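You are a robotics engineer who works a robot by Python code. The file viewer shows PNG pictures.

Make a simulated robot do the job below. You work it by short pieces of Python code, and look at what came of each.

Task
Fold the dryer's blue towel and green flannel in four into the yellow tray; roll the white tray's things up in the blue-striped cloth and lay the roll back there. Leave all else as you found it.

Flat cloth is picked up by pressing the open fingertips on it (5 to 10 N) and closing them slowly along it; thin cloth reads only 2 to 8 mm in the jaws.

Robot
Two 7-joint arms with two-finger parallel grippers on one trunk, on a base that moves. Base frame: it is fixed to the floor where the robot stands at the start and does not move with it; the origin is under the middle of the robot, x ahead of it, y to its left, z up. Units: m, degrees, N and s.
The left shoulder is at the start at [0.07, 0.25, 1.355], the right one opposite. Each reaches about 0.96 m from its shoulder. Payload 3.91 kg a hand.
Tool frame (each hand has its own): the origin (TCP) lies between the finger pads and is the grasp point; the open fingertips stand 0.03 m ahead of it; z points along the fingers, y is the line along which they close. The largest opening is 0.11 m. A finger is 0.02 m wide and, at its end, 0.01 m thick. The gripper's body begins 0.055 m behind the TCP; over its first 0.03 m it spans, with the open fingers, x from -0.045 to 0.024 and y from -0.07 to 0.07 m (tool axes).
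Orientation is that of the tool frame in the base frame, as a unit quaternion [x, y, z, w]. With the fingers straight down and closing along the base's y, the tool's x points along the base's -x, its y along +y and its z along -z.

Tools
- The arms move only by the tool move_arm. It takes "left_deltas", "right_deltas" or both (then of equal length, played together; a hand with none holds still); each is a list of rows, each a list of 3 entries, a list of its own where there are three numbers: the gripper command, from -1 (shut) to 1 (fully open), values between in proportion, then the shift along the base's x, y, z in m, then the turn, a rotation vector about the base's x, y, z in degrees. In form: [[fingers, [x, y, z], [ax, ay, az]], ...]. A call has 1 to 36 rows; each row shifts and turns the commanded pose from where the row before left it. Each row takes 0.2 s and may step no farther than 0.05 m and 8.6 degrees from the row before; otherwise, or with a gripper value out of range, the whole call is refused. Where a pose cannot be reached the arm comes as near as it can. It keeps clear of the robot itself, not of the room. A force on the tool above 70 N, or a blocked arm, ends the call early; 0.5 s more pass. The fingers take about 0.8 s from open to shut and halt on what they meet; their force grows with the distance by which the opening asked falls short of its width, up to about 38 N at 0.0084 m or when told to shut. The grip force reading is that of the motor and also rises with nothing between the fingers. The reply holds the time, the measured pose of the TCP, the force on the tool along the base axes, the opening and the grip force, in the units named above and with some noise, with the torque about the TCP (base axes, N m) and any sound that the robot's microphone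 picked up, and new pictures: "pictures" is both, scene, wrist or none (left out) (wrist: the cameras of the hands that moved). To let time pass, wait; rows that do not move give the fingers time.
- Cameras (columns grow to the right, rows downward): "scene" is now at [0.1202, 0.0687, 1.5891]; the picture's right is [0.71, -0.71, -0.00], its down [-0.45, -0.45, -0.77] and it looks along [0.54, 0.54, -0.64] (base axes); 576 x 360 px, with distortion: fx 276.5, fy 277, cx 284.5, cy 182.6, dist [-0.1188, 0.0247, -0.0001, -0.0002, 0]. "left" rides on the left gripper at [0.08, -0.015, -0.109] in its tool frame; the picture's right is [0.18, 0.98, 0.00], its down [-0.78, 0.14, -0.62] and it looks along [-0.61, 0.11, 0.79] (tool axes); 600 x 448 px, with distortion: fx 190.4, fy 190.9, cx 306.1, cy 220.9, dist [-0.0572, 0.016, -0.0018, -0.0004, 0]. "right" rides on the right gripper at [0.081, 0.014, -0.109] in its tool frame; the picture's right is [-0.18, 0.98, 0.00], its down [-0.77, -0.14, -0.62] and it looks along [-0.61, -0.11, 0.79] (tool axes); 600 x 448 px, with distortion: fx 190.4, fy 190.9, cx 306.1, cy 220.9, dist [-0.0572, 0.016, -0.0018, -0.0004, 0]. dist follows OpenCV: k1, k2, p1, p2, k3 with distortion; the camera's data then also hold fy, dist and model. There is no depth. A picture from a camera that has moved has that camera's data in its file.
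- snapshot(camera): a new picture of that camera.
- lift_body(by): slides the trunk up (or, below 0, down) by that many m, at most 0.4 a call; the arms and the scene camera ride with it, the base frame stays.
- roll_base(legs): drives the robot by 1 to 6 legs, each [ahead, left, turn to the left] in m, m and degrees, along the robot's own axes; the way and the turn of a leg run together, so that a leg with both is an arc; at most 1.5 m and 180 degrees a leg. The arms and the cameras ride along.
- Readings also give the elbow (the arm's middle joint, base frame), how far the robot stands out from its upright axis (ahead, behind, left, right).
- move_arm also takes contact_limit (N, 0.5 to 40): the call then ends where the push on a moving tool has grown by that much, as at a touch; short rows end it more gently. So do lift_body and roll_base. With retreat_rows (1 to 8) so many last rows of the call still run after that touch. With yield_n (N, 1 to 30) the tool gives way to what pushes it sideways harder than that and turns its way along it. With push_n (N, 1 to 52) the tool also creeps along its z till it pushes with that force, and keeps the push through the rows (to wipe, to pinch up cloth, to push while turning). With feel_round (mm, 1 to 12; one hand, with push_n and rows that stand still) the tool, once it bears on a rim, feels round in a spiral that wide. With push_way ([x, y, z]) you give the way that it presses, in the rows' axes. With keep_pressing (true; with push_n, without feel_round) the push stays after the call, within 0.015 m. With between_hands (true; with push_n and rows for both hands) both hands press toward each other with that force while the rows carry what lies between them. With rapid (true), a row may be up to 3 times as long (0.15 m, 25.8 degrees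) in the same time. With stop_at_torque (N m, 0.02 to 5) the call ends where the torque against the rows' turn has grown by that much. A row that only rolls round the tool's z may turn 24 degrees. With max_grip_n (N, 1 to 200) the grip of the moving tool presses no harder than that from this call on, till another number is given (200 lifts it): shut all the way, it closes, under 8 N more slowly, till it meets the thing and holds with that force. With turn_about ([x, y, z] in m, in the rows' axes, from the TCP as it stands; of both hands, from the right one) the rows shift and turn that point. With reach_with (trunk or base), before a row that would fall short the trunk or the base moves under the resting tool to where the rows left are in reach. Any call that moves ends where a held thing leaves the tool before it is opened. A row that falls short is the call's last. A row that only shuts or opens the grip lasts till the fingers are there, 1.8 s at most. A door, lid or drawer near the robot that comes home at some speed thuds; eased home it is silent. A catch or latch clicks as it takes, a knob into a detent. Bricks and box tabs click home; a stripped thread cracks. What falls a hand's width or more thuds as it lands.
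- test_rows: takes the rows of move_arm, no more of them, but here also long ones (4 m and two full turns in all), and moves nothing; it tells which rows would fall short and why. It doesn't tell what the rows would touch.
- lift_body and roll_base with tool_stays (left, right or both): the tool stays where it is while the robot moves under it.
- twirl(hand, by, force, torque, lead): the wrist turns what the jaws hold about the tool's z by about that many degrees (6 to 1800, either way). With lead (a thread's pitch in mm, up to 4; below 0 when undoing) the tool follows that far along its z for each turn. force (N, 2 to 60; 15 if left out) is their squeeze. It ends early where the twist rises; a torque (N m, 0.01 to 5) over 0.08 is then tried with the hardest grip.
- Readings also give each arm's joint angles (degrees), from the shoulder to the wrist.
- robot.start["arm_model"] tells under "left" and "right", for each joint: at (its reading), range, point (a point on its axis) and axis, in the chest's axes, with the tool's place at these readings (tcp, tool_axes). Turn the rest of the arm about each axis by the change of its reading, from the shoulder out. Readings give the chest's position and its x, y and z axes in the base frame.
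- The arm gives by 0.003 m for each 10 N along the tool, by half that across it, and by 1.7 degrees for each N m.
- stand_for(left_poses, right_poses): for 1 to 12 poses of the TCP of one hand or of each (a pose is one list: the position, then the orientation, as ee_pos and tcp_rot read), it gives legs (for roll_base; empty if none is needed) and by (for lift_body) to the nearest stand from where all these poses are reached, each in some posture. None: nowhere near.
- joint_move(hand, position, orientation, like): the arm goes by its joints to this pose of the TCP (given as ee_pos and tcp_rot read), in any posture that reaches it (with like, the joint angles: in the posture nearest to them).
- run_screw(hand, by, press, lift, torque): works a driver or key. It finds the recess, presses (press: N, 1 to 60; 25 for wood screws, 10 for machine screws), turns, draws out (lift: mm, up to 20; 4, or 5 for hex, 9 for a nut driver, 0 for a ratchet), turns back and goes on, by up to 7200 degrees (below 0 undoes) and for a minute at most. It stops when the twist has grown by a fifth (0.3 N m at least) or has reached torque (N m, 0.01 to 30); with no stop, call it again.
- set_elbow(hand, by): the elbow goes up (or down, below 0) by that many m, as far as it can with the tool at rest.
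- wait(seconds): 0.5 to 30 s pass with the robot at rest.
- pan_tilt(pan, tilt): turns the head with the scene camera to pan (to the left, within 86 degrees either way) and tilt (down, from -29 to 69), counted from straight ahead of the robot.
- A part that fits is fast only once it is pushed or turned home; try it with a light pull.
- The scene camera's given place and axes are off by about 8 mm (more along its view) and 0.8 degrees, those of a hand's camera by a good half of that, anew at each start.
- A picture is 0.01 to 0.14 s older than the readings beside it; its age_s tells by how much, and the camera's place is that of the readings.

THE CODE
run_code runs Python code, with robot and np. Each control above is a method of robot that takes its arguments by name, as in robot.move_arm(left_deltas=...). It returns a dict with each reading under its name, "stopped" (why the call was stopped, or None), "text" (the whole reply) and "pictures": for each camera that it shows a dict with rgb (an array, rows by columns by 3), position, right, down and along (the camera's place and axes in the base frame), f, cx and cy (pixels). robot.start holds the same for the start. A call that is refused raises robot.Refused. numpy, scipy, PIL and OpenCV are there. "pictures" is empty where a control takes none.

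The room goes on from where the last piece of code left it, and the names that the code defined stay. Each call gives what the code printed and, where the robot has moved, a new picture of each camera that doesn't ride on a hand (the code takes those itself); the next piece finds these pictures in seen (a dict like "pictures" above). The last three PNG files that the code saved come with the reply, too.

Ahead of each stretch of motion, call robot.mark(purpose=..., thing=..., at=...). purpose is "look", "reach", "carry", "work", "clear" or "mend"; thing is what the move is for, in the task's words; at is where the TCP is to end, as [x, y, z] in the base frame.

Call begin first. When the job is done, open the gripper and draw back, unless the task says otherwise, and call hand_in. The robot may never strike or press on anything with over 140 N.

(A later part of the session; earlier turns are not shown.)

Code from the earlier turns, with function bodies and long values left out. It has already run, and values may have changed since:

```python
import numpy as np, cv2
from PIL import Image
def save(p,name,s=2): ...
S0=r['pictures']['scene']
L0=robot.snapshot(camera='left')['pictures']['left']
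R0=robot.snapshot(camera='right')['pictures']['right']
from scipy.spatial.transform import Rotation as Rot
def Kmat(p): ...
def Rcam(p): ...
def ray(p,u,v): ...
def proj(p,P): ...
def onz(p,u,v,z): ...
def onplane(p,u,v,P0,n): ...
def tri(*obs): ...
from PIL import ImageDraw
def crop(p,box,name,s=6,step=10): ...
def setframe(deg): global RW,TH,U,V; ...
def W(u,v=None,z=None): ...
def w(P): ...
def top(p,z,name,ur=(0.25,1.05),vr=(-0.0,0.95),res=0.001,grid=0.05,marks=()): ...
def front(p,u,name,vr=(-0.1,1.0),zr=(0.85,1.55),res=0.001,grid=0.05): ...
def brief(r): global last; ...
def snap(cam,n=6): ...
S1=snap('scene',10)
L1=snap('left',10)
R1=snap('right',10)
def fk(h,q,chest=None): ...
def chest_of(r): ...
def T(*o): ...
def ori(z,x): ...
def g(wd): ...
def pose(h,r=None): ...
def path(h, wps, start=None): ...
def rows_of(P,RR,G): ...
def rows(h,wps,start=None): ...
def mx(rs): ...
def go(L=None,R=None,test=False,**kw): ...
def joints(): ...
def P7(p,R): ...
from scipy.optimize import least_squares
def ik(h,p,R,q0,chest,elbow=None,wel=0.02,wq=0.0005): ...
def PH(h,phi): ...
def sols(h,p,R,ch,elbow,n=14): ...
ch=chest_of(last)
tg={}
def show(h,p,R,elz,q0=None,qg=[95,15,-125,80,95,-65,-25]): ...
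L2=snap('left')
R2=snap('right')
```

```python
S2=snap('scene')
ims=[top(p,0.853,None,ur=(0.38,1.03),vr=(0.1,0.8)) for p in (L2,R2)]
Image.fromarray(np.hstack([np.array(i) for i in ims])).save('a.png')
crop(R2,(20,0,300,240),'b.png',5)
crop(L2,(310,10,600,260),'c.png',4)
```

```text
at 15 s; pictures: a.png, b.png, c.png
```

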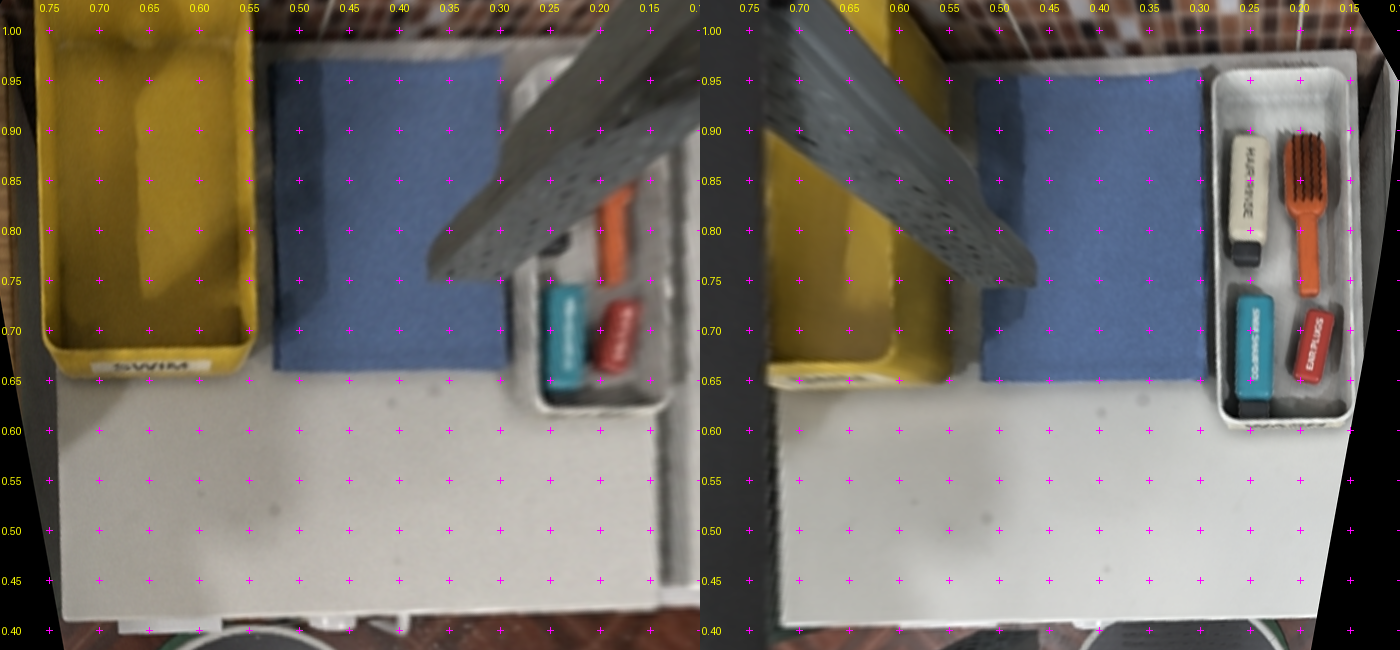

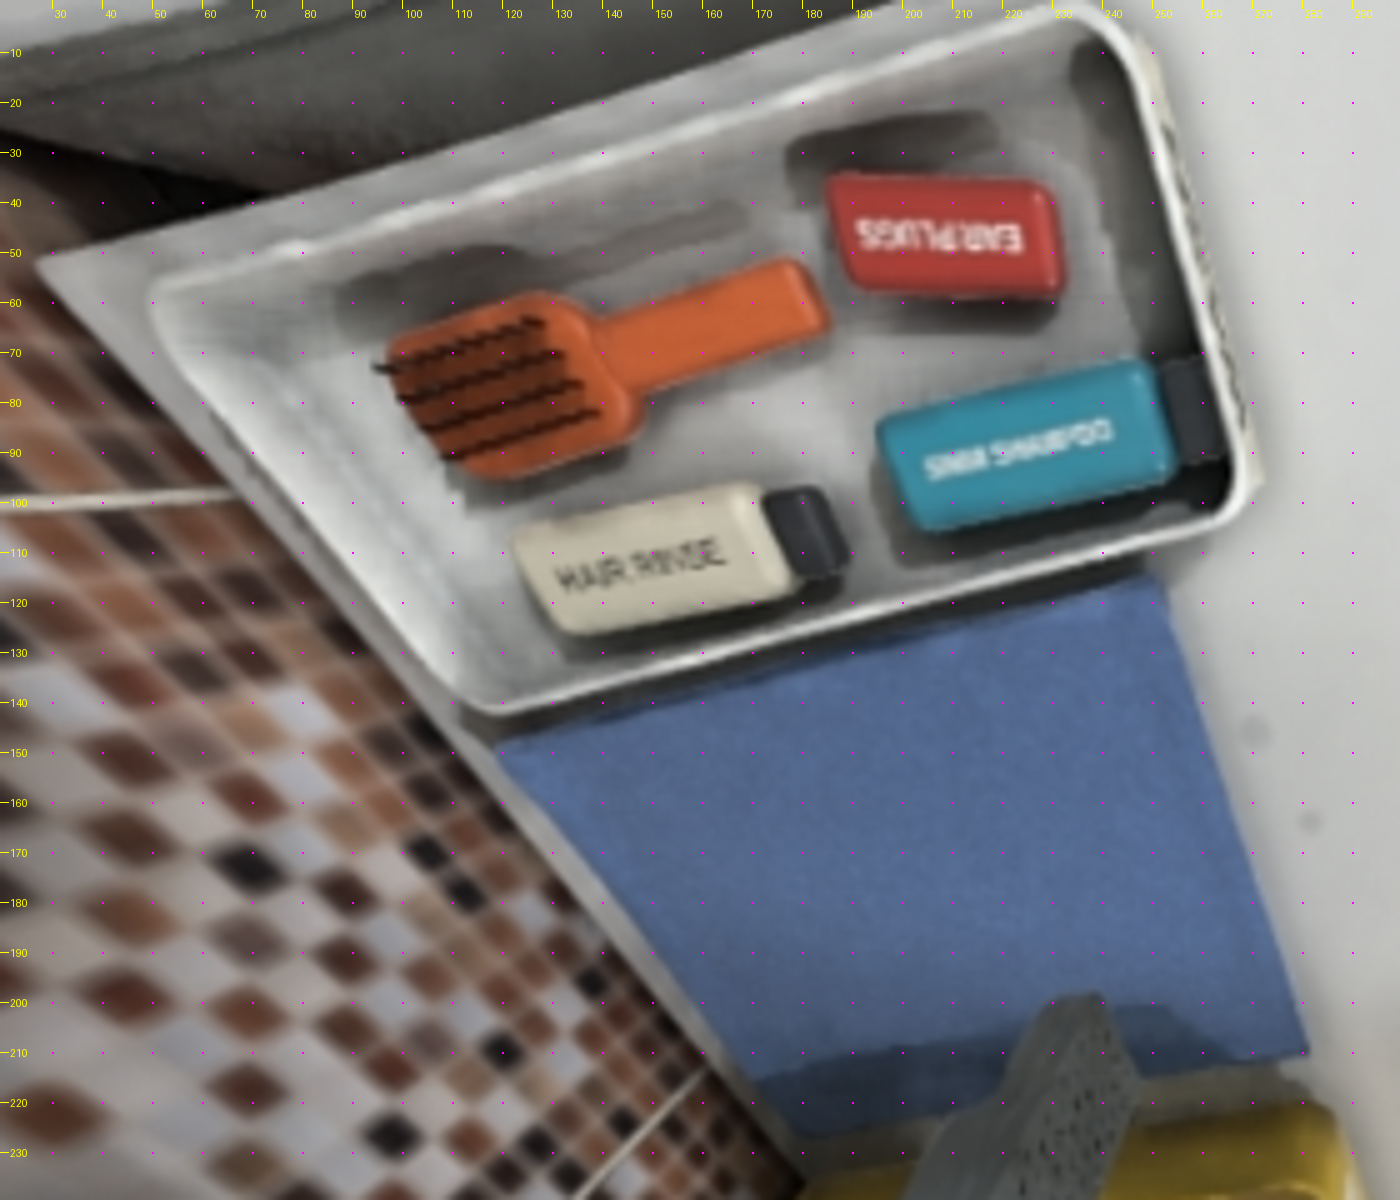

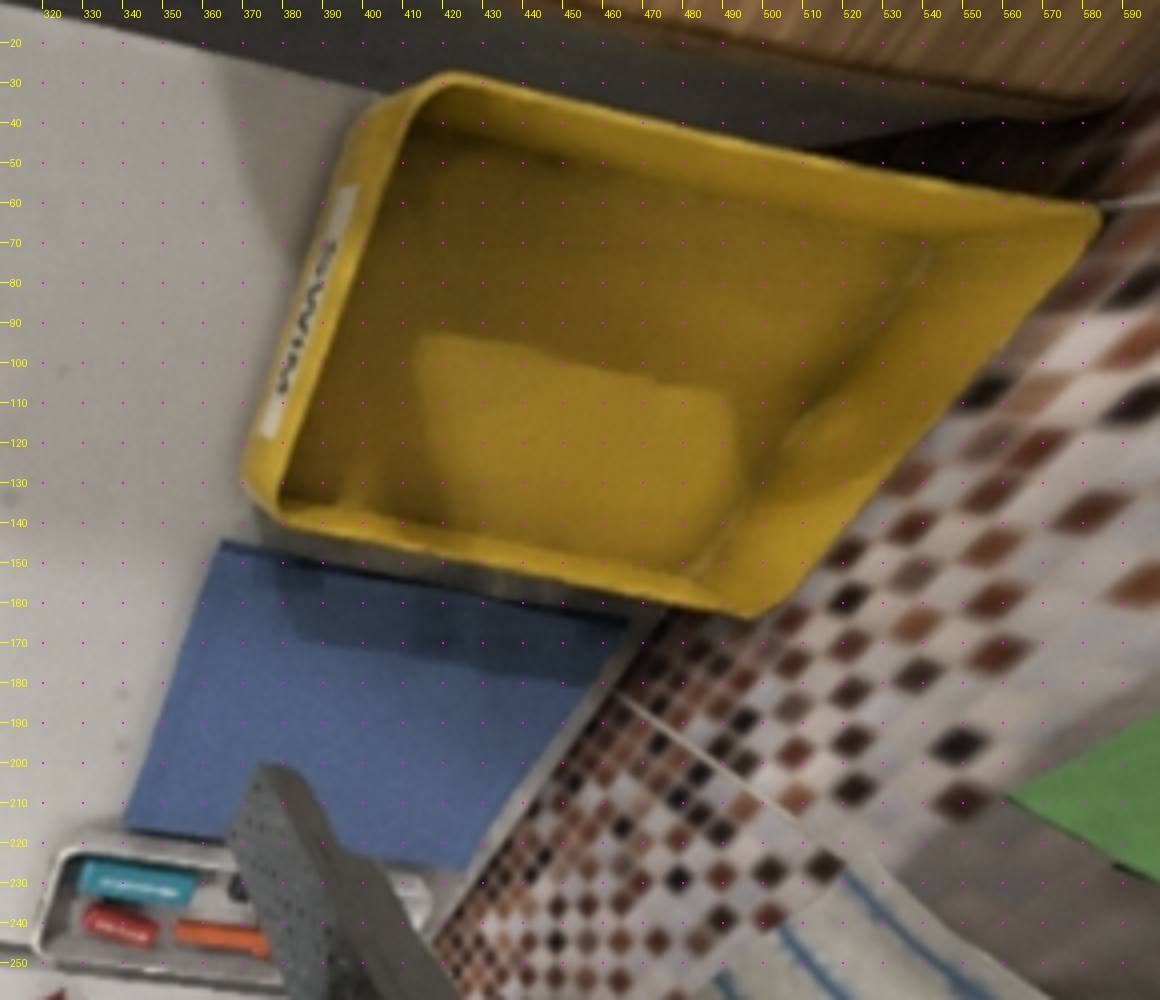

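```python
IM={'S0':S0,'L0':L0,'R0':R0,'S1':S1,'L1':L1,'R1':R1,'L2':L2,'R2':R2}
def patch(p,C,e1,e2,half,res):
    a=np.arange(-half,half+res/2,res); A,B=np.meshgrid(a,a,indexing='ij')
    P=W(np.array(C)+A.reshape(-1,1)*np.array(e1)+B.reshape(-1,1)*np.array(e2))
    q=proj(p,P).astype(np.float32)
    ok=(q[:,0]>1)&(q[:,0]<p['rgb'].shape[1]-2)&(q[:,1]>1)&(q[:,1]<p['rgb'].shape[0]-2)
    im=cv2.remap(p['rgb'],q[:,0].reshape(A.shape),q[:,1].reshape(A.shape),cv2.INTER_CUBIC).astype(np.float32)
    return im,ok.mean()
def match(ref,p,C,e1,e2,half=0.025,search=0.025,res=0.001):
    t,ok=patch(ref,C,e1,e2,half,res); s,ok2=patch(p,C,e1,e2,half+search,res)
    if ok<1 or ok2<0.9: return None
    f=lambda x:cv2.GaussianBlur(x,(0,0),1.8)-cv2.GaussianBlur(x,(0,0),12)
    t=cv2.GaussianBlur(t,(0,0),1.8); s=cv2.GaussianBlur(s,(0,0),1.8)
    m=cv2.matchTemplate(s,t,cv2.TM_CCOEFF_NORMED); i,j=np.unravel_index(m.argmax(),m.shape)
    if i in(0,m.shape[0]-1) or j in (0,m.shape[1]-1): return None
    di=0.5*(m[i-1,j]-m[i+1,j])/(m[i-1,j]-2*m[i,j]+m[i+1,j]); dj=0.5*(m[i,j-1]-m[i,j+1])/(m[i,j-1]-2*m[i,j]+m[i,j+1])
    P=np.array(C)+((i+di)*res-search)*np.array(e1)+((j+dj)*res-search)*np.array(e2)
    return proj(p,W(P))[0],m.max()
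ims=[front(p,0.99,None,vr=(0.05,0.75),zr=(0.85,1.15)) for p in (S1,S0,L0,R0,L2,R2)]
a=[np.array(i) for i in ims]
Image.fromarray(np.vstack([np.hstack(a[0:2]),np.hstack(a[2:4]),np.hstack(a[4:6])])).save('a.png')
```

```text
at 15 s; pictures: a.png
```

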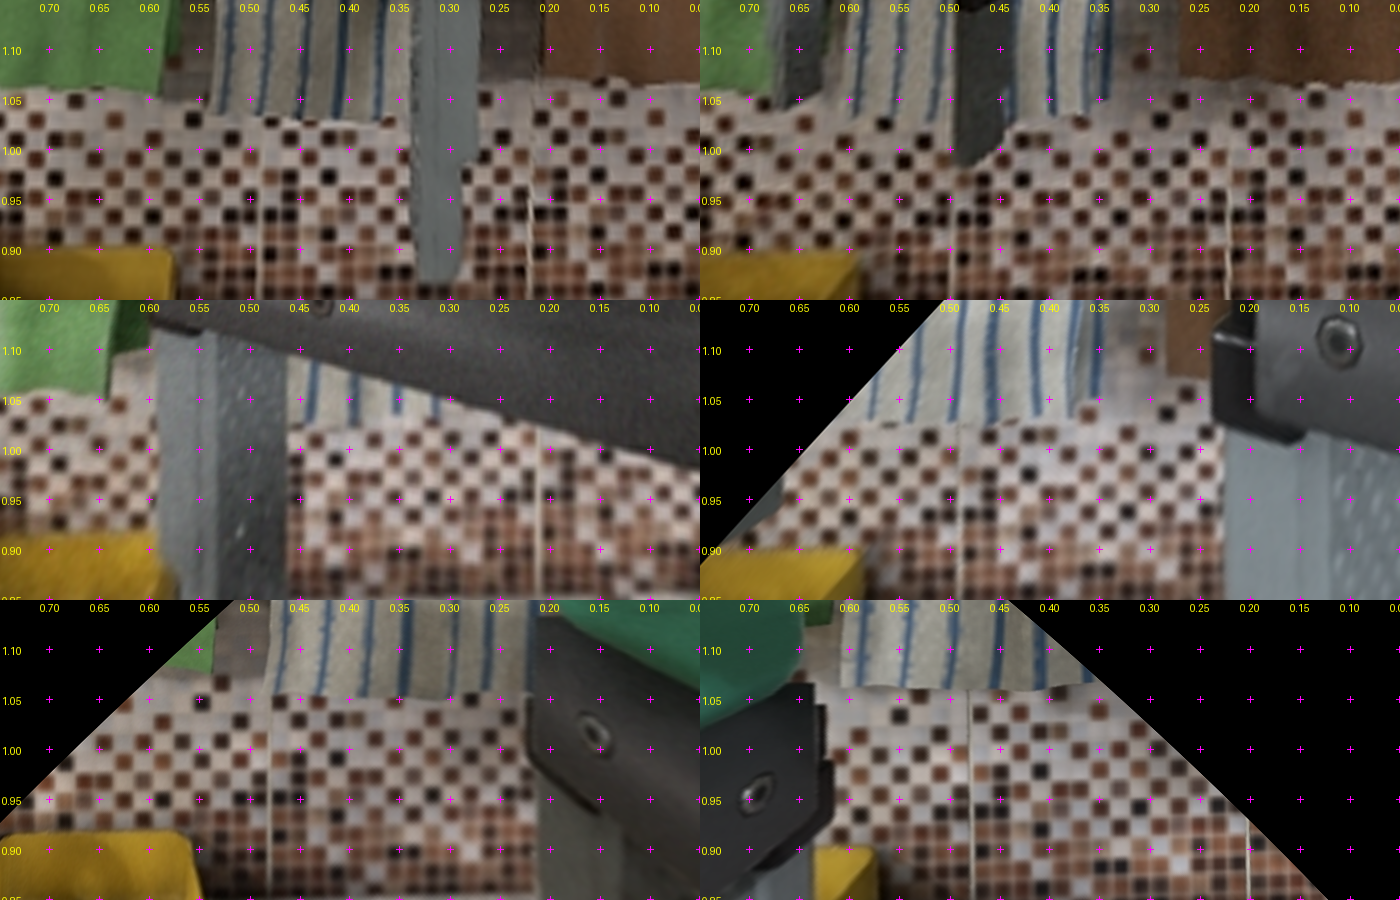

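```python
OBS=[]; PT=[]
def addpt(C,e1,e2,ref,names,thr=0.8,**k):
    o=[(ref,proj(IM[ref],W(C))[0])]
    for n in names:
        if n==ref: continue
        m=match(IM[ref],IM[n],C,e1,e2,**k)
        if m is not None and m[1]>thr: o.append((n,m[0]))
    if len(o)>=3:
        PT.append(np.array(C,float))
        for n,q in o: OBS.append((len(PT)-1,n,q))
    return [n for n,q in o]
for v in (0.68,0.6,0.53,0.45,0.39,0.23,0.15,0.05):
    for z in (0.9,0.94,0.99):
        if v>0.55 and z<0.93: continue
        print(v,z,addpt((0.99,v,z),(0,1,0),(0,0,1),'S1',IM,half=0.03,search=0.028,thr=0.72))
for C in ((0.65,0.534),(0.65,0.31),(0.952,0.537),(0.955,0.313),(0.623,0.385),(0.513,0.532),(0.41,0.742),(0.41,0.155)):
    print(C,addpt((*C,0.853),(1,0,0),(0,1,0),'S1',IM,half=0.018 if C[0]!=0.623 else 0.022,search=0.028,thr=0.8))
```

```text
0.68 0.94 ['S1', 'S0', 'L0']
0.68 0.99 ['S1', 'S0', 'L0']
0.6 0.94 ['S1', 'S0', 'R0', 'L2', 'R2']
0.6 0.99 ['S1', 'S0', 'L0', 'L2', 'R2']
0.53 0.9 ['S1', 'S0', 'R0', 'R1', 'L2', 'R2']
0.53 0.94 ['S1', 'S0', 'R0', 'L2', 'R2']
0.53 0.99 ['S1', 'S0', 'R0', 'L2', 'R2']
0.45 0.9 ['S1', 'S0', 'L0', 'R0', 'R1', 'L2', 'R2']
0.45 0.94 ['S1', 'S0', 'L0', 'R0', 'L2', 'R2']
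0.45 0.99 ['S1', 'R0', 'L2', 'R2']
0.39 0.9 ['S1', 'S0', 'L0', 'R0', 'R1', 'L2', 'R2']
0.39 0.94 ['S1', 'S0', 'L0', 'R0', 'L2', 'R2']
0.39 0.99 ['S1', 'S0', 'L0', 'R0', 'L2', 'R2']
0.23 0.9 ['S1', 'S0', 'L0', 'L1', 'R1', 'L2']
0.23 0.94 ['S1', 'S0', 'L0', 'L1']
0.23 0.99 ['S1', 'S0', 'L0', 'R0', 'L1']
0.15 0.9 ['S1', 'S0', 'L0', 'L1', 'R1']
0.15 0.94 ['S1', 'S0', 'L0', 'L1']
0.15 0.99 ['S1', 'S0', 'L1']
0.05 0.9 ['S1', 'S0', 'L0', 'L1', 'R1']
0.05 0.94 ['S1', 'S0', 'L0', 'L1']
0.05 0.99 ['S1', 'S0', 'L1']
(0.65, 0.534) ['S1', 'S0', 'L0', 'R0', 'L1', 'R1', 'L2', 'R2']
(0.65, 0.31) ['S1', 'L0', 'L1', 'R1', 'L2', 'R2']
(0.952, 0.537) ['S1', 'S0', 'R1']
(0.955, 0.313) ['S1', 'S0', 'L0', 'R0', 'R2']
(0.623, 0.385) ['S1', 'S0', 'R0', 'L1', 'R1', 'L2', 'R2']
(0.513, 0.532) ['S1', 'L1', 'R1', 'L2', 'R2']
(0.41, 0.742) ['S1', 'R1', 'R2']
(0.41, 0.155) ['S1']
at 15 s; pictures: none, as the robot has not moved
```

```python
cams='SLR'; names=list(IM)
def corr(p,d):
    R=Rcam(p); q=dict(p); R2_=R@Rot.from_rotvec(d[3:6]).as_matrix()
    q['position']=np.array(p['position'])+R@d[:3]; q['right'],q['down'],q['along']=R2_.T; return q
def unpack(x):
    M={c:x[6*i:6*i+6] for i,c in enumerate(cams)}; k=18
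    E={n:x[k+6*i:k+6*i+6] for i,n in enumerate(names)}; k+=6*len(names)
    B=x[k:k+3]; P=x[k+3:].reshape(-1,3); return M,E,B,P
def camfit(n,M,E,B):
    q=corr(IM[n],M[n[0]]+E[n])
    if n[1:]=='0':
        Rz=Rot.from_rotvec([0,0,B[2]]).as_matrix(); q['position']=Rz@q['position']+[B[0],B[1],0]
        for k in('right','down','along'): q[k]=Rz@q[k]
    return q
def res(x):
    M,E,B,P=unpack(x); out=[]
    for n in names:
        q=camfit(n,M,E,B); o=[(i,uv) for i,m,uv in OBS if m==n]
        if o: out.append(((proj(q,W(P[[i for i,_ in o]]))-np.array([uv for _,uv in o]))/0.35).ravel())
    for c in cams: out.append(M[c]/(np.array([.005,.005,.008,.009,.009,.009])*(1 if c=='S' else .55)))
    for n in names: out.append(E[n]/(np.array([.002,.002,.002,.003,.003,.003])*(0.5 if n[0]=='S' else 1)))
    out.append(B/[.005,.005,.005])
    return np.concatenate(out)
x0=np.concatenate([np.zeros(18+6*len(names)+3),np.array(PT).ravel()])
s=least_squares(res,x0,loss='soft_l1',x_scale=0.003,max_nfev=60); M,E,B,P=unpack(s.x)
print(np.sqrt(np.mean(s.fun**2)),np.median(np.abs(s.fun)))
for c in cams: print(c,M[c][:3]*1000,np.degrees(M[c][3:]))
for n in names: print(n,E[n][:3]*1000,np.degrees(E[n][3:]))
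print(B); print(P)
def finger_overlay(p,h,r,name,box=(200,150,420,260),s=6):
    t=np.array(r[h+'_ee_pos']); R=Rot.from_quat(r[h+'_tcp_rot']).as_matrix(); wd=r[h+'_grip_width']/2
    x0,y0,x1,y1=box; im=Image.fromarray(p['rgb']).crop(box).resize(((x1-x0)*s,(y1-y0)*s),Image.BICUBIC); d=ImageDraw.Draw(im)
    for sg in(1,-1):
        c=np.array([[.01,sg*wd,.03],[-.01,sg*wd,.03],[-.01,sg*(wd+.01),.03],[.01,sg*(wd+.01),.03],[.01,sg*wd,.03],[.01,sg*wd,-.01],[-.01,sg*wd,-.01],[-.01,sg*wd,.03]])
        q=(proj(p,c@R.T+t)-[x0,y0]+.5)*s; d.line([tuple(a) for a in q],fill=(255,0,0))
    if name: im.save(name)
    return np.array(im)
Image.fromarray(np.vstack([finger_overlay(L2,'left',last,None),finger_overlay(corr(L2,M['L']),'left',last,None)])).save('a.png')
Image.fromarray(np.vstack([finger_overlay(R2,'right',last,None),finger_overlay(corr(R2,M['R']),'right',last,None)])).save('b.png')
```

```text
3.531704222154594 0.19042040694626194
S [ 0.1643 -1.8772 -6.5234] [ 0.2943  0.6525 -0.1518]
L [-0.2174 -1.2849  2.68  ] [ 0.1235 -0.2341 -0.0561]
R [-4.3439  1.5089  1.2414] [-0.3821  0.1701  0.14  ]
S0 [-0.033  -0.1504  0.0837] [ 0.0155  0.0151 -0.0092]
L0 [ 0.0796 -0.0247 -0.0977] [ 0.0342  0.01   -0.0221]
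R0 [-1.0559  0.2398 -0.8044] [-0.0358  0.0324  0.0101]
S1 [ 0.0396  0.0787 -0.1646] [-0.0082 -0.0036  0.0051]
L1 [-0.4616 -0.8959 -0.6708] [ 0.101   0.005  -0.0309]
R1 [ 1.0605 -0.761   0.7262] [0.0801 0.0632 0.0724]
L2 [0.2578 0.2281 1.5127] [-0.0891 -0.0924  0.0327]
R2 [-1.5641  1.4479  0.3144] [-0.1709 -0.0385 -0.0313]
[-0.0011 -0.0017 -0.0001]
[[0.9788 0.6652 0.9576]
 [0.9786 0.6657 1.0069]
 [0.9817 0.587  0.9562]
 [0.9842 0.5879 1.003 ]
 [0.9835 0.5178 0.915 ]
 [0.9833 0.5181 0.9548]
 [0.9833 0.5188 1.0043]
 [0.9851 0.4383 0.9143]
 [0.9848 0.4387 0.9543]
 [0.9847 0.4393 1.0038]
 [0.986  0.3787 0.914 ]
 [0.9859 0.379  0.954 ]
 [0.9859 0.3796 1.0035]
 [0.9901 0.2177 0.9114]
 [0.989  0.2183 0.9522]
 [0.9807 0.2253 1.0057]
 [0.9902 0.1374 0.9121]
 [0.9901 0.1377 0.9519]
 [0.9898 0.1384 1.0019]
 [0.9923 0.036  0.9105]
 [0.991  0.0374 0.9512]
 [0.992  0.037  1.0011]
 [0.6547 0.5232 0.8551]
 [0.6555 0.3009 0.8626]
 [0.9604 0.5257 0.8555]
 [0.9416 0.3013 0.8783]
 [0.6293 0.3733 0.8514]
 [0.5178 0.5231 0.8508]
 [0.4155 0.7373 0.8482]]
at 15 s; pictures: a.png, b.png
```

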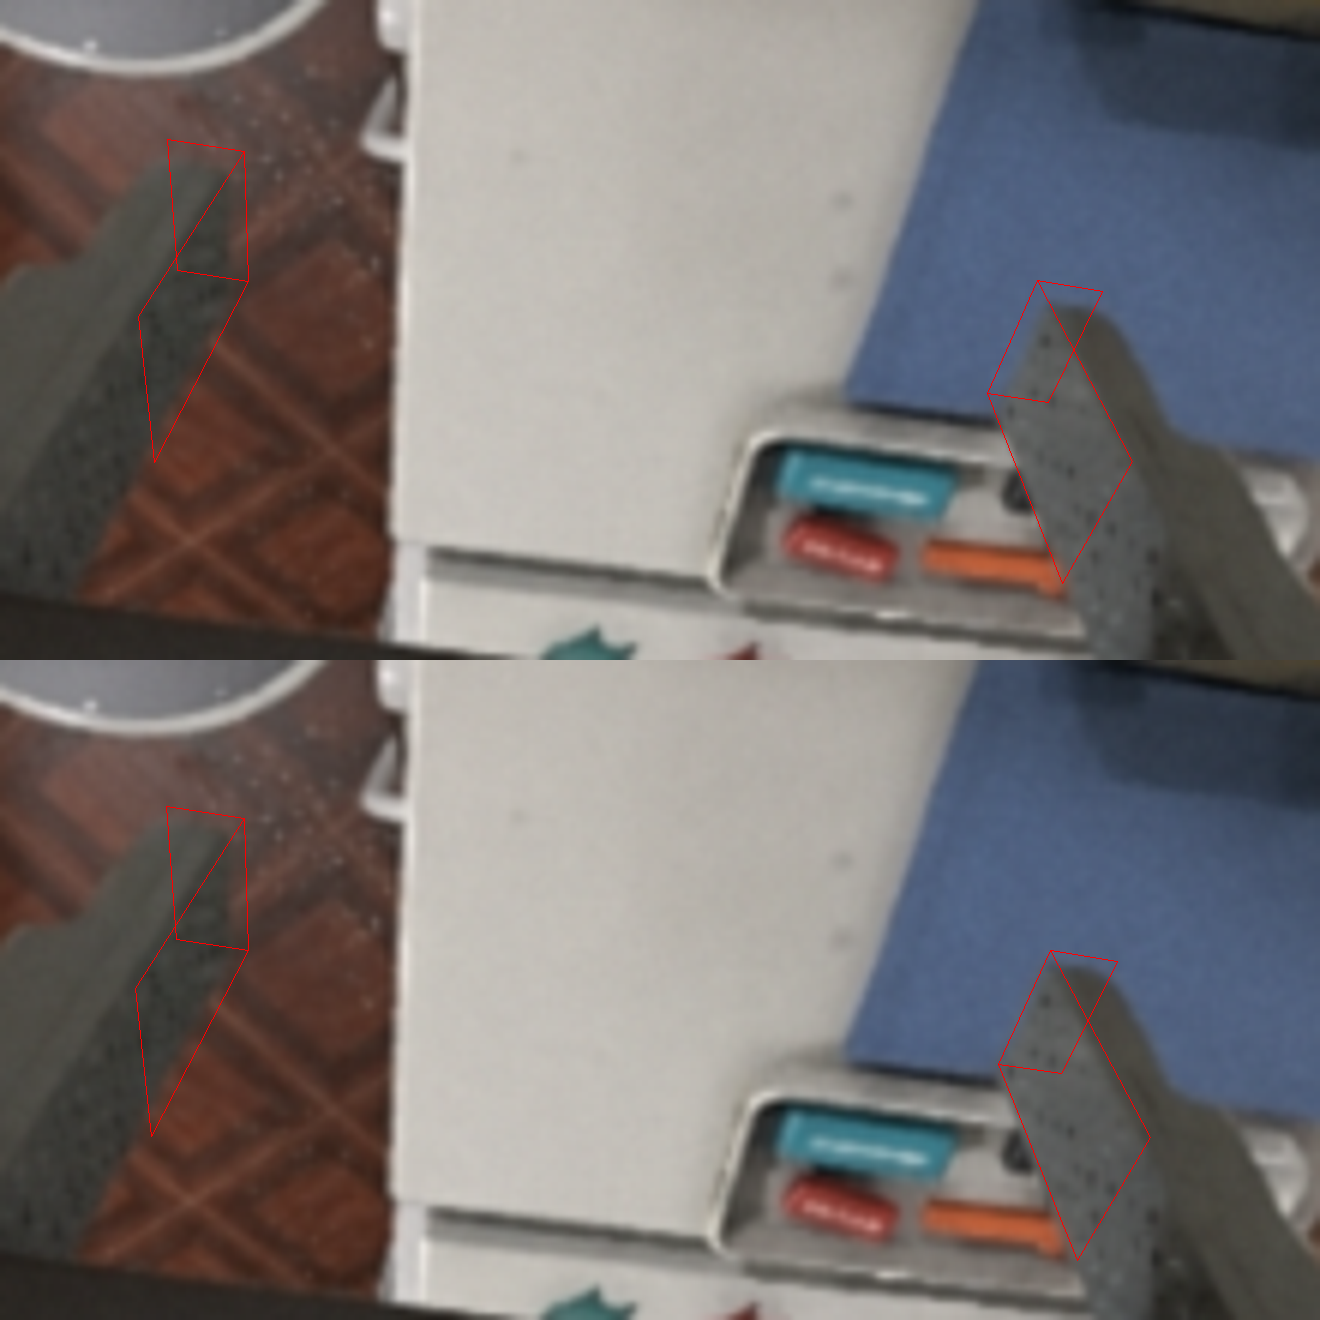

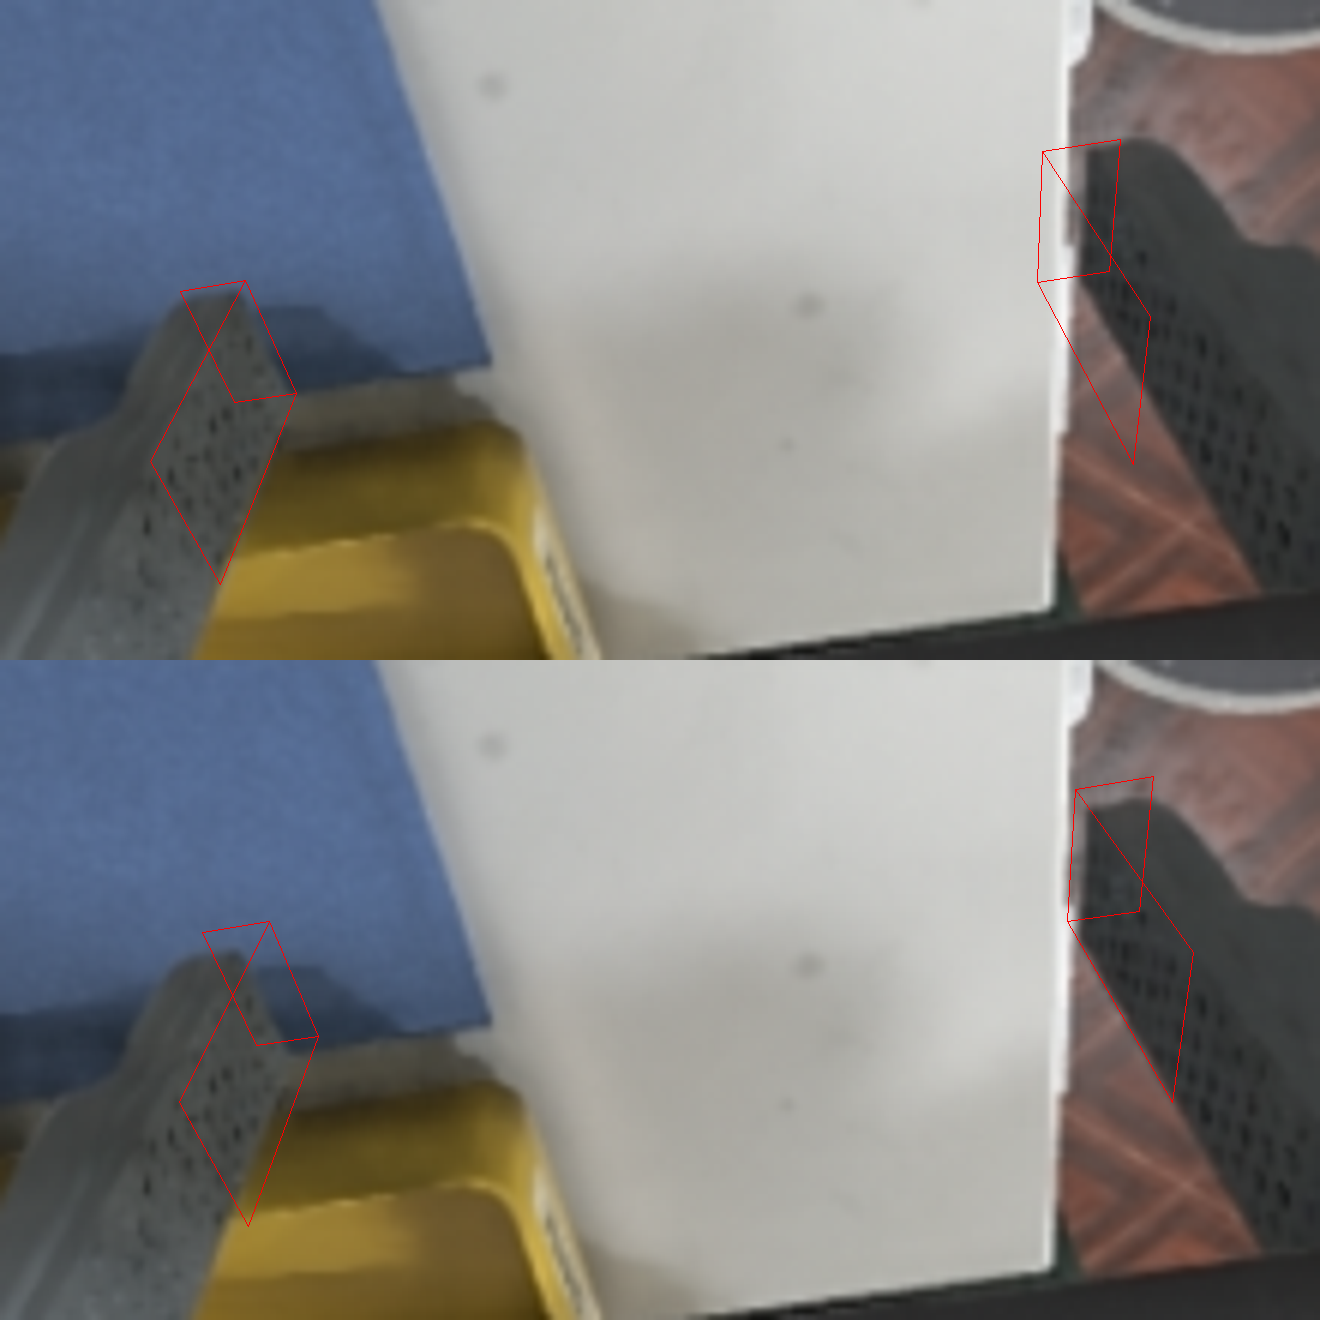

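```python
MC={'scene':M['S'].copy(),'left':M['L'].copy(),'right':M['R'].copy()}
MC['right'][0]+=0.0012; MC['right'][1]-=0.001
_snap=snap
def snap(cam,n=5): return corr(_snap(cam,n),MC[cam])
robot.mark(purpose='reach',thing='blue towel',at=list(W(0.8075,0.484,0.90)))
r=robot.lift_body(by=-0.11); brief(r); joints()
DL=PH('left',-90); DR=PH('right',-90)
Lr=rows('left',[((0.68,0.50,0.985),DL,g(0.08),7),((0.8075,0.484,0.91),DL,g(0.07),7)])
Rr=rows('right',[((0.69,0.338,0.97),DR,g(0.08),7),((0.8075,0.340,0.91),DR,g(0.07),7)])
go(Lr,Rr,test=True)
```

```text
t=17.0 stopped=None
 left room [0.4997 0.5603 1.1412] F [ 0.1  0.2 -0.1] w=0.1099 g=0.1
 right room [0.5497 0.3346 1.0406] F [ 0.1 -0.3 -0.1] w=0.1099 g=0.0
left [104.1, 39.7, -92.0, 118.3, 102.7, -91.1, -11.0] elbow [0.4047 0.919  1.322 ]
right [100.5, 31.2, -104.6, 108.7, 95.4, -78.4, -14.7] elbow [ 0.433  -0.0119  1.304 ]
chest [0.0245 0.4324 1.2446]
[(np.float64(0.0417), np.float64(0.02), 14), (np.float64(0.024), np.float64(0.02), 14)]
every row is in reach
at 17 s; pictures: scene
```

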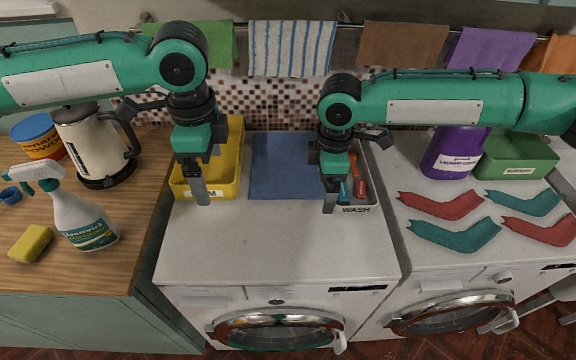

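```python
S3=snap('scene')
r=go(Lr,Rr); joints()
L3=snap('left'); R3=snap('right')
ims=[top(p,0.854,None,ur=(0.55,1.03),vr=(0.15,0.7)) for p in (L3,R3)]
Image.fromarray(np.hstack([np.array(i) for i in ims])).save('a.png')
save(L3,'l.png'); save(R3,'r.png')
```

```text
t=21.0 stopped=None
 left room [0.808  0.4833 0.9092] F [ 0.2  0.  -0.1] w=0.0710 g=0.1
 right room [0.8083 0.3398 0.9091] F [0.  0.1 0.2] w=0.0710 g=0.0
left [80.6, 0.6, -96.7, 32.2, 90.8, -78.1, -57.5] elbow [0.4859 0.6628 1.178 ]
right [82.4, 4.0, -102.1, 35.6, 95.8, -76.1, -58.8] elbow [0.4842 0.1695 1.188 ]
chest [0.0265 0.4321 1.2451]
at 21 s; pictures: scene, a.png, l.png, r.png
```

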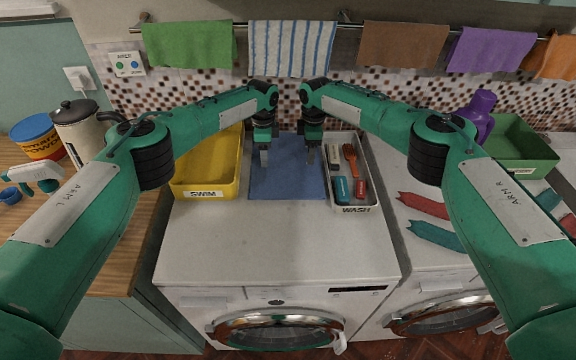

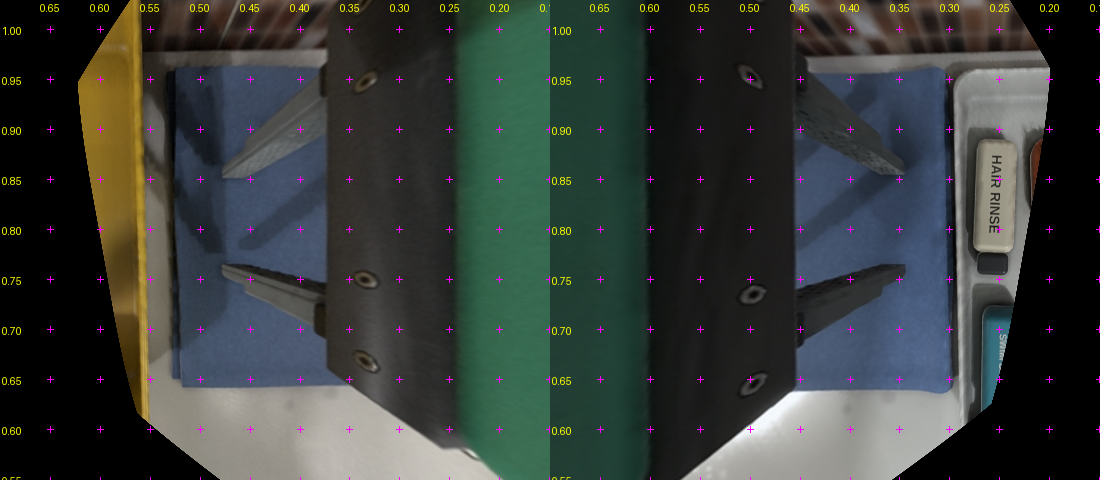

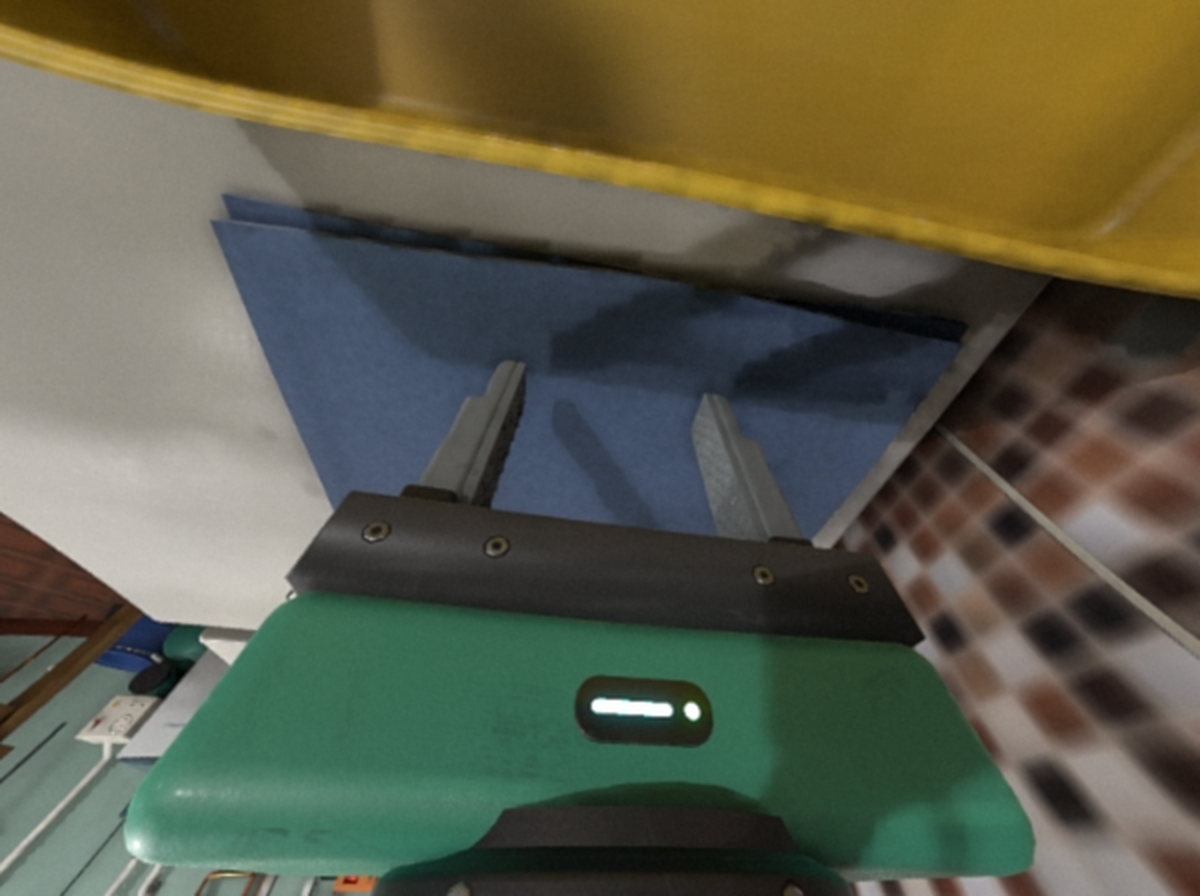

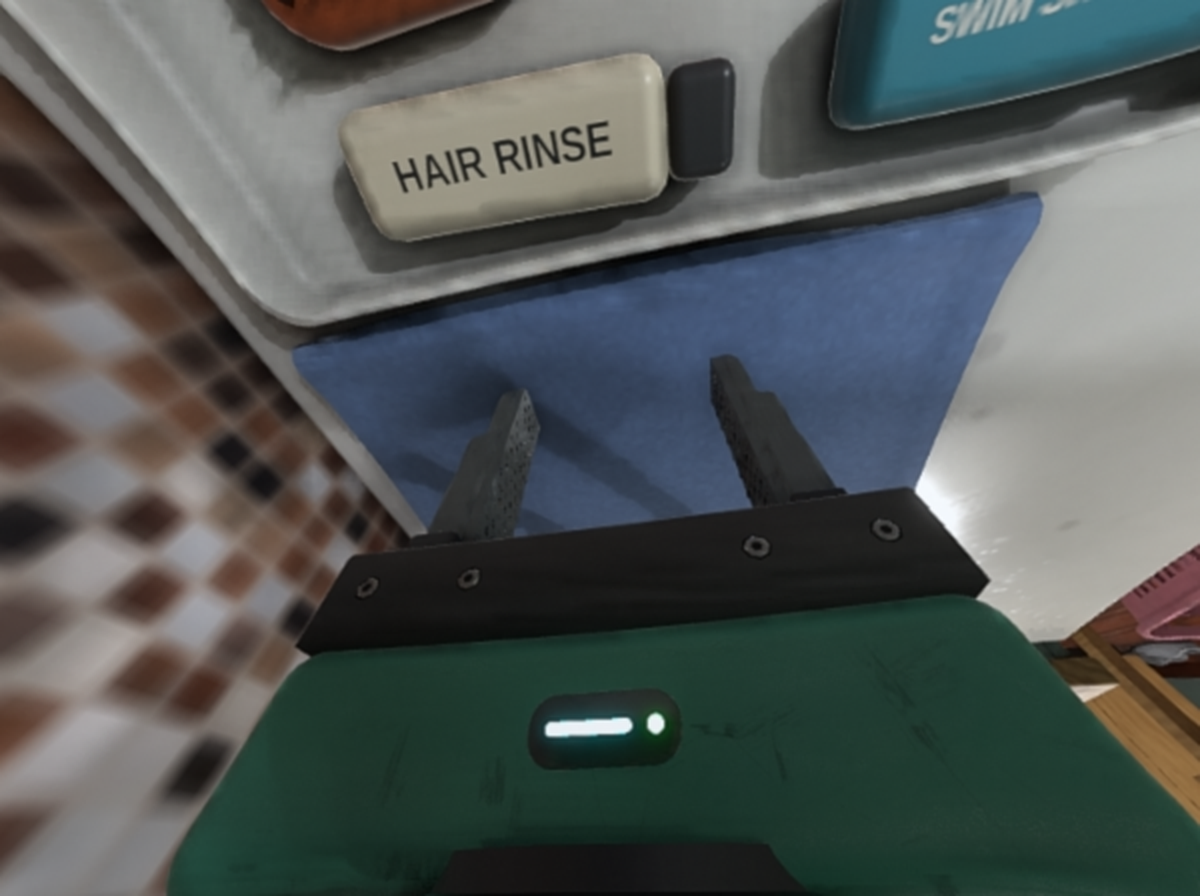

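```python
L3=snap('left',12); R3=snap('right',12)
def gam(p,gm=0.6):
    q=dict(p); q['rgb']=(255*(p['rgb']/255.)**gm).astype(np.uint8); return q
crop(gam(L3),(90,80,500,200),'a.png',3,20)
crop(gam(R3),(430,70,550,190),'b.png',7)
crop(gam(R3),(130,140,250,280),'c.png',7)
```

```text
at 21 s; pictures: a.png, b.png, c.png
```

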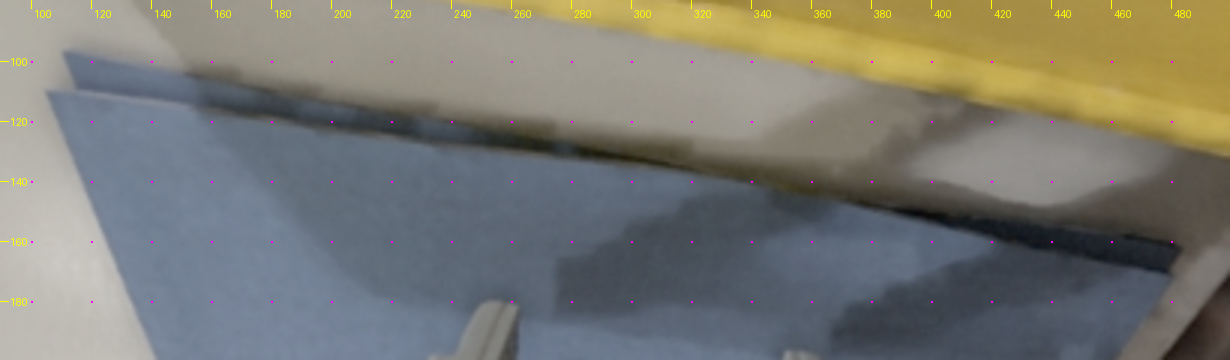

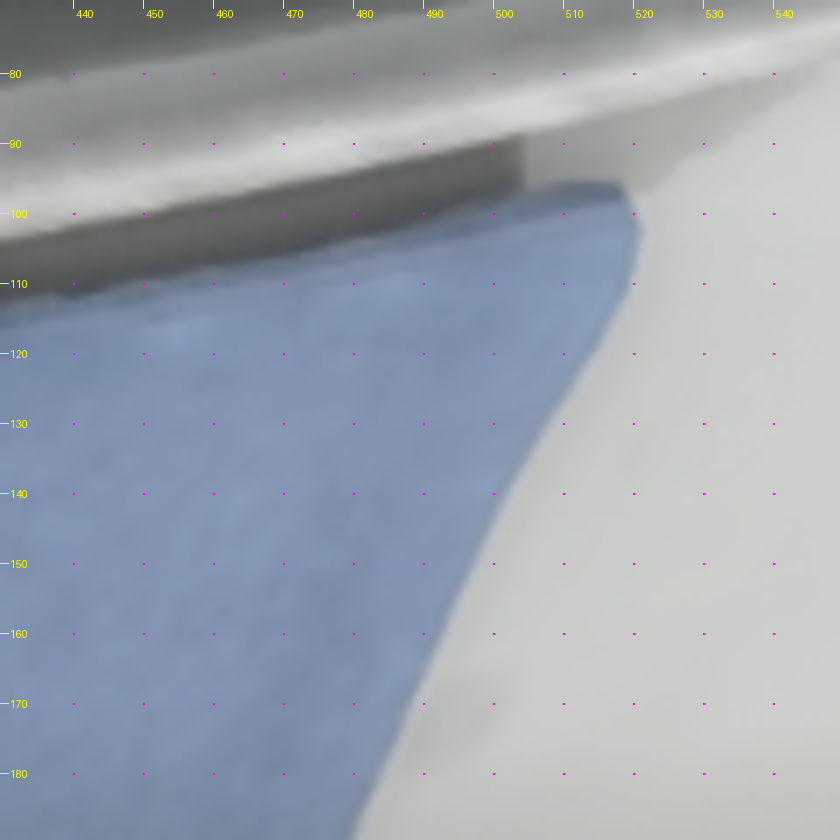

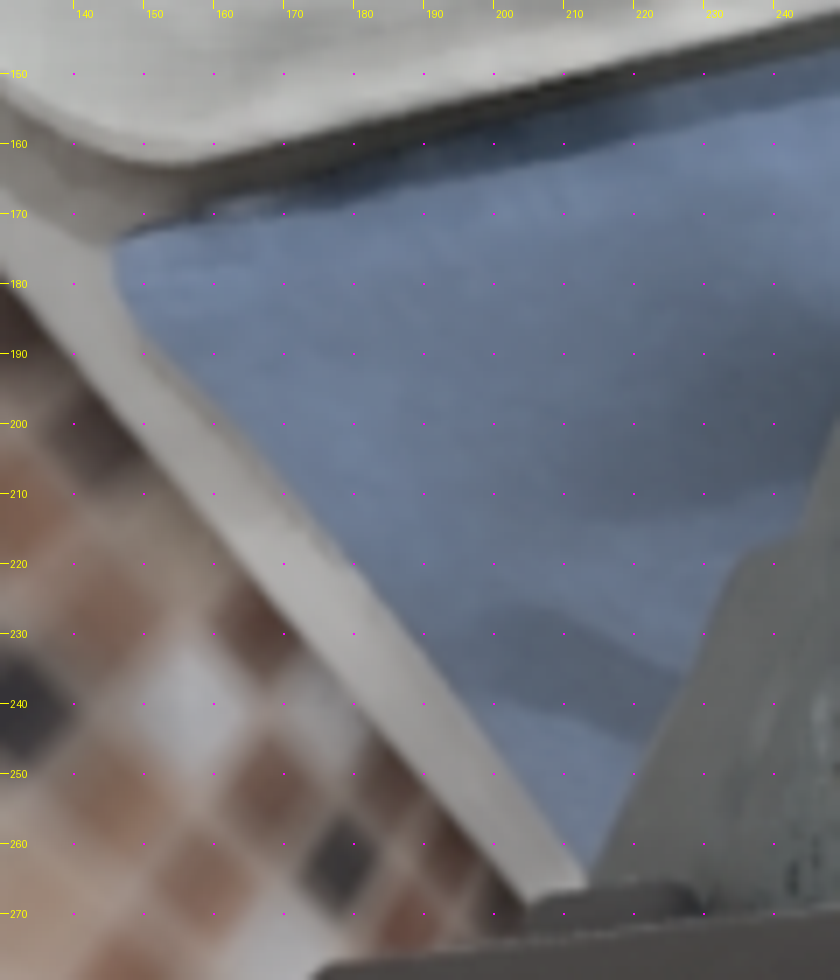

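```python
for nm,p,uv,z in (('bot NL',L3,(110.5,96.5),.853),('bot FL',L3,(484,161),.853),('top NL',L3,(105,109.5),.860),('top FL',L3,(480,170.5),.860),('NR',R3,(519,97),.860),('FR',R3,(146,175),.860),('N mid',R3,(480,188),.860),('F mid',R3,(212,265),.860),('N midL',L3,(165,250),.860),('F midL',L3,(420,262),.860)):
    print(nm,w(onz(p,*uv,z)))
# how near may the hands come to each other?
for sep in (0.12,0.105,0.095):
    Lr=rows('left',[((0.6,0.41+sep/2,1.0),DL,None,8)]); Rr=rows('right',[((0.6,0.41-sep/2,1.0),DR,None,8)]); print(sep); go(Lr,Rr,test=True)
print(w(onz(L3,300,74,0.915)),w(onz(L3,450,110,0.915)))
print(T((corr(L2,MC['left']),421,27.5),(corr(S1,MC['scene']),181,207)),T((corr(L2,MC['left']),379,137),(corr(S1,MC['scene']),237,207.5)),T((corr(L2,MC['left']),583,62),(corr(S1,MC['scene']),200,140)),T((corr(L2,MC['left']),497,163),(corr(S1,MC['scene']),245,140)))
```

```text
bot NL [0.651  0.5279 0.853 ]
bot FL [0.9589 0.5342 0.853 ]
top NL [0.6492 0.52   0.86  ]
top FL [0.9545 0.5274 0.86  ]
NR [0.6476 0.2978 0.86  ]
FR [0.953  0.3041 0.86  ]
N mid [0.6468 0.3725 0.86  ]
F mid [0.9536 0.4329 0.86  ]
N midL [0.6515 0.3686 0.86  ]
F midL [0.968 0.405 0.86 ]
0.12
[(np.float64(0.0284), np.float64(0.04), 8), (np.float64(0.0284), np.float64(0.02), 8)]
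every row is in reach
0.105
[(np.float64(0.0285), np.float64(0.04), 8), (np.float64(0.0285), np.float64(0.02), 8)]
every row is in reach
0.095
[(np.float64(0.0286), np.float64(0.04), 8), (np.float64(0.0285), np.float64(0.02), 8)]
every row is in reach
[0.7897 0.5642 0.915 ] [0.861  0.5641 0.915 ]
(array([0.6643, 0.7404, 0.9104]), [0.0029, 0.0029]) (array([0.6594, 0.5631, 0.9176]), [0.0001, 0.0001]) (array([1.0097, 0.7536, 0.8867]), [0.0054, 0.0054]) (array([0.9639, 0.5647, 0.9258]), [0.0024, 0.0024])
at 21 s; pictures: scene
```

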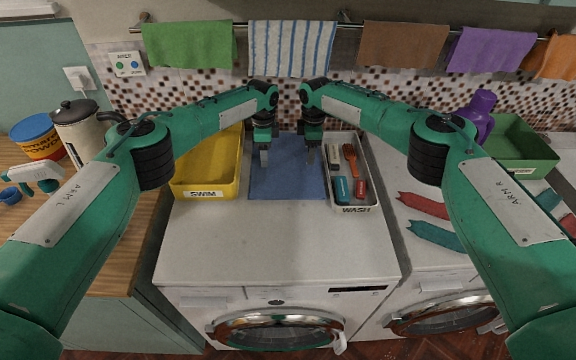

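```python
robot.mark(purpose='reach',thing='blue towel',at=list(W(0.803,0.486,0.884)))
Lr=rows('left',[((0.8035,0.486,0.897),DL,None,3),((0.8035,0.486,0.878),DL,None,6)])
Rr=rows('right',[((0.801,0.342,0.897),DR,None,3),((0.801,0.342,0.878),DR,None,6)])
r=go(Lr,Rr,contact_limit=3)
print(r['text'])
```

```text
t=22.9 stopped=stopped in row 7 (left hand): the force on the tool changed by as much as was asked; the commanded pose now lies on the row's line, as far along as the tool got
 left room [0.8034 0.4858 0.8908] F [ 0.2 -0.1  2. ] w=0.0702 g=0.0
 right room [0.8003 0.3422 0.889 ] F [ 0.2  0.2 -0.1] w=0.0710 g=0.0
t: 22.9
left_ee_pos: [0.5888, 0.7313, 0.8908]
left_tcp_rot: [0.574, 0.819, 0.002, 0.0]
left_wrist_force: [0.2, 0.0, 2.0]
left_wrist_torque: [-0.04, -0.01, 0.0]
left_grip_width: 0.0702
left_grasp_force: 0.0
left_joint angles: [79.1, 1.1, -96.8, 33.1, 89.5, -76.7, -56.8]
left_elbow: [0.2271, 0.7919, 1.1681]
right_ee_pos: [0.635, 0.5953, 0.889]
right_tcp_rot: [0.82, -0.573, -0.001, -0.001]
right_wrist_force: [0.1, 0.2, -0.1]
right_wrist_torque: [-0.04, 0.02, 0.0]
right_grip_width: 0.071
right_grasp_force: 0.0
right_joint angles: [81.5, 4.2, -104.5, 36.9, 97.0, -73.9, -57.8]
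right_elbow: [0.3958, 0.323, 1.1817]
left joints allow a turn about the tool's z of: [110.0, -230.0]
right joints allow a turn about the tool's z of: [230.0, -110.0]
trunk travel left (down, up): [-0.682, 0.258]
robot x, y, heading: [-0.1301, 0.4131, 19.2]
stands out: [0.84, 0.29, 0.31, 0.34]
chest position: [-0.1232, 0.4149, 1.2454]
chest axes: [[0.9425, 0.3343, -0.0052], [-0.3343, 0.9425, 0.0002], [0.0049, 0.0016, 1.0]]
head pan, tilt: [0.1, 47.9]
stopped in row 7 (left hand): the force on the tool changed by as much as was asked; the commanded pose now lies on the row's line, as far along as the tool got
at 23 s; pictures: scene
```

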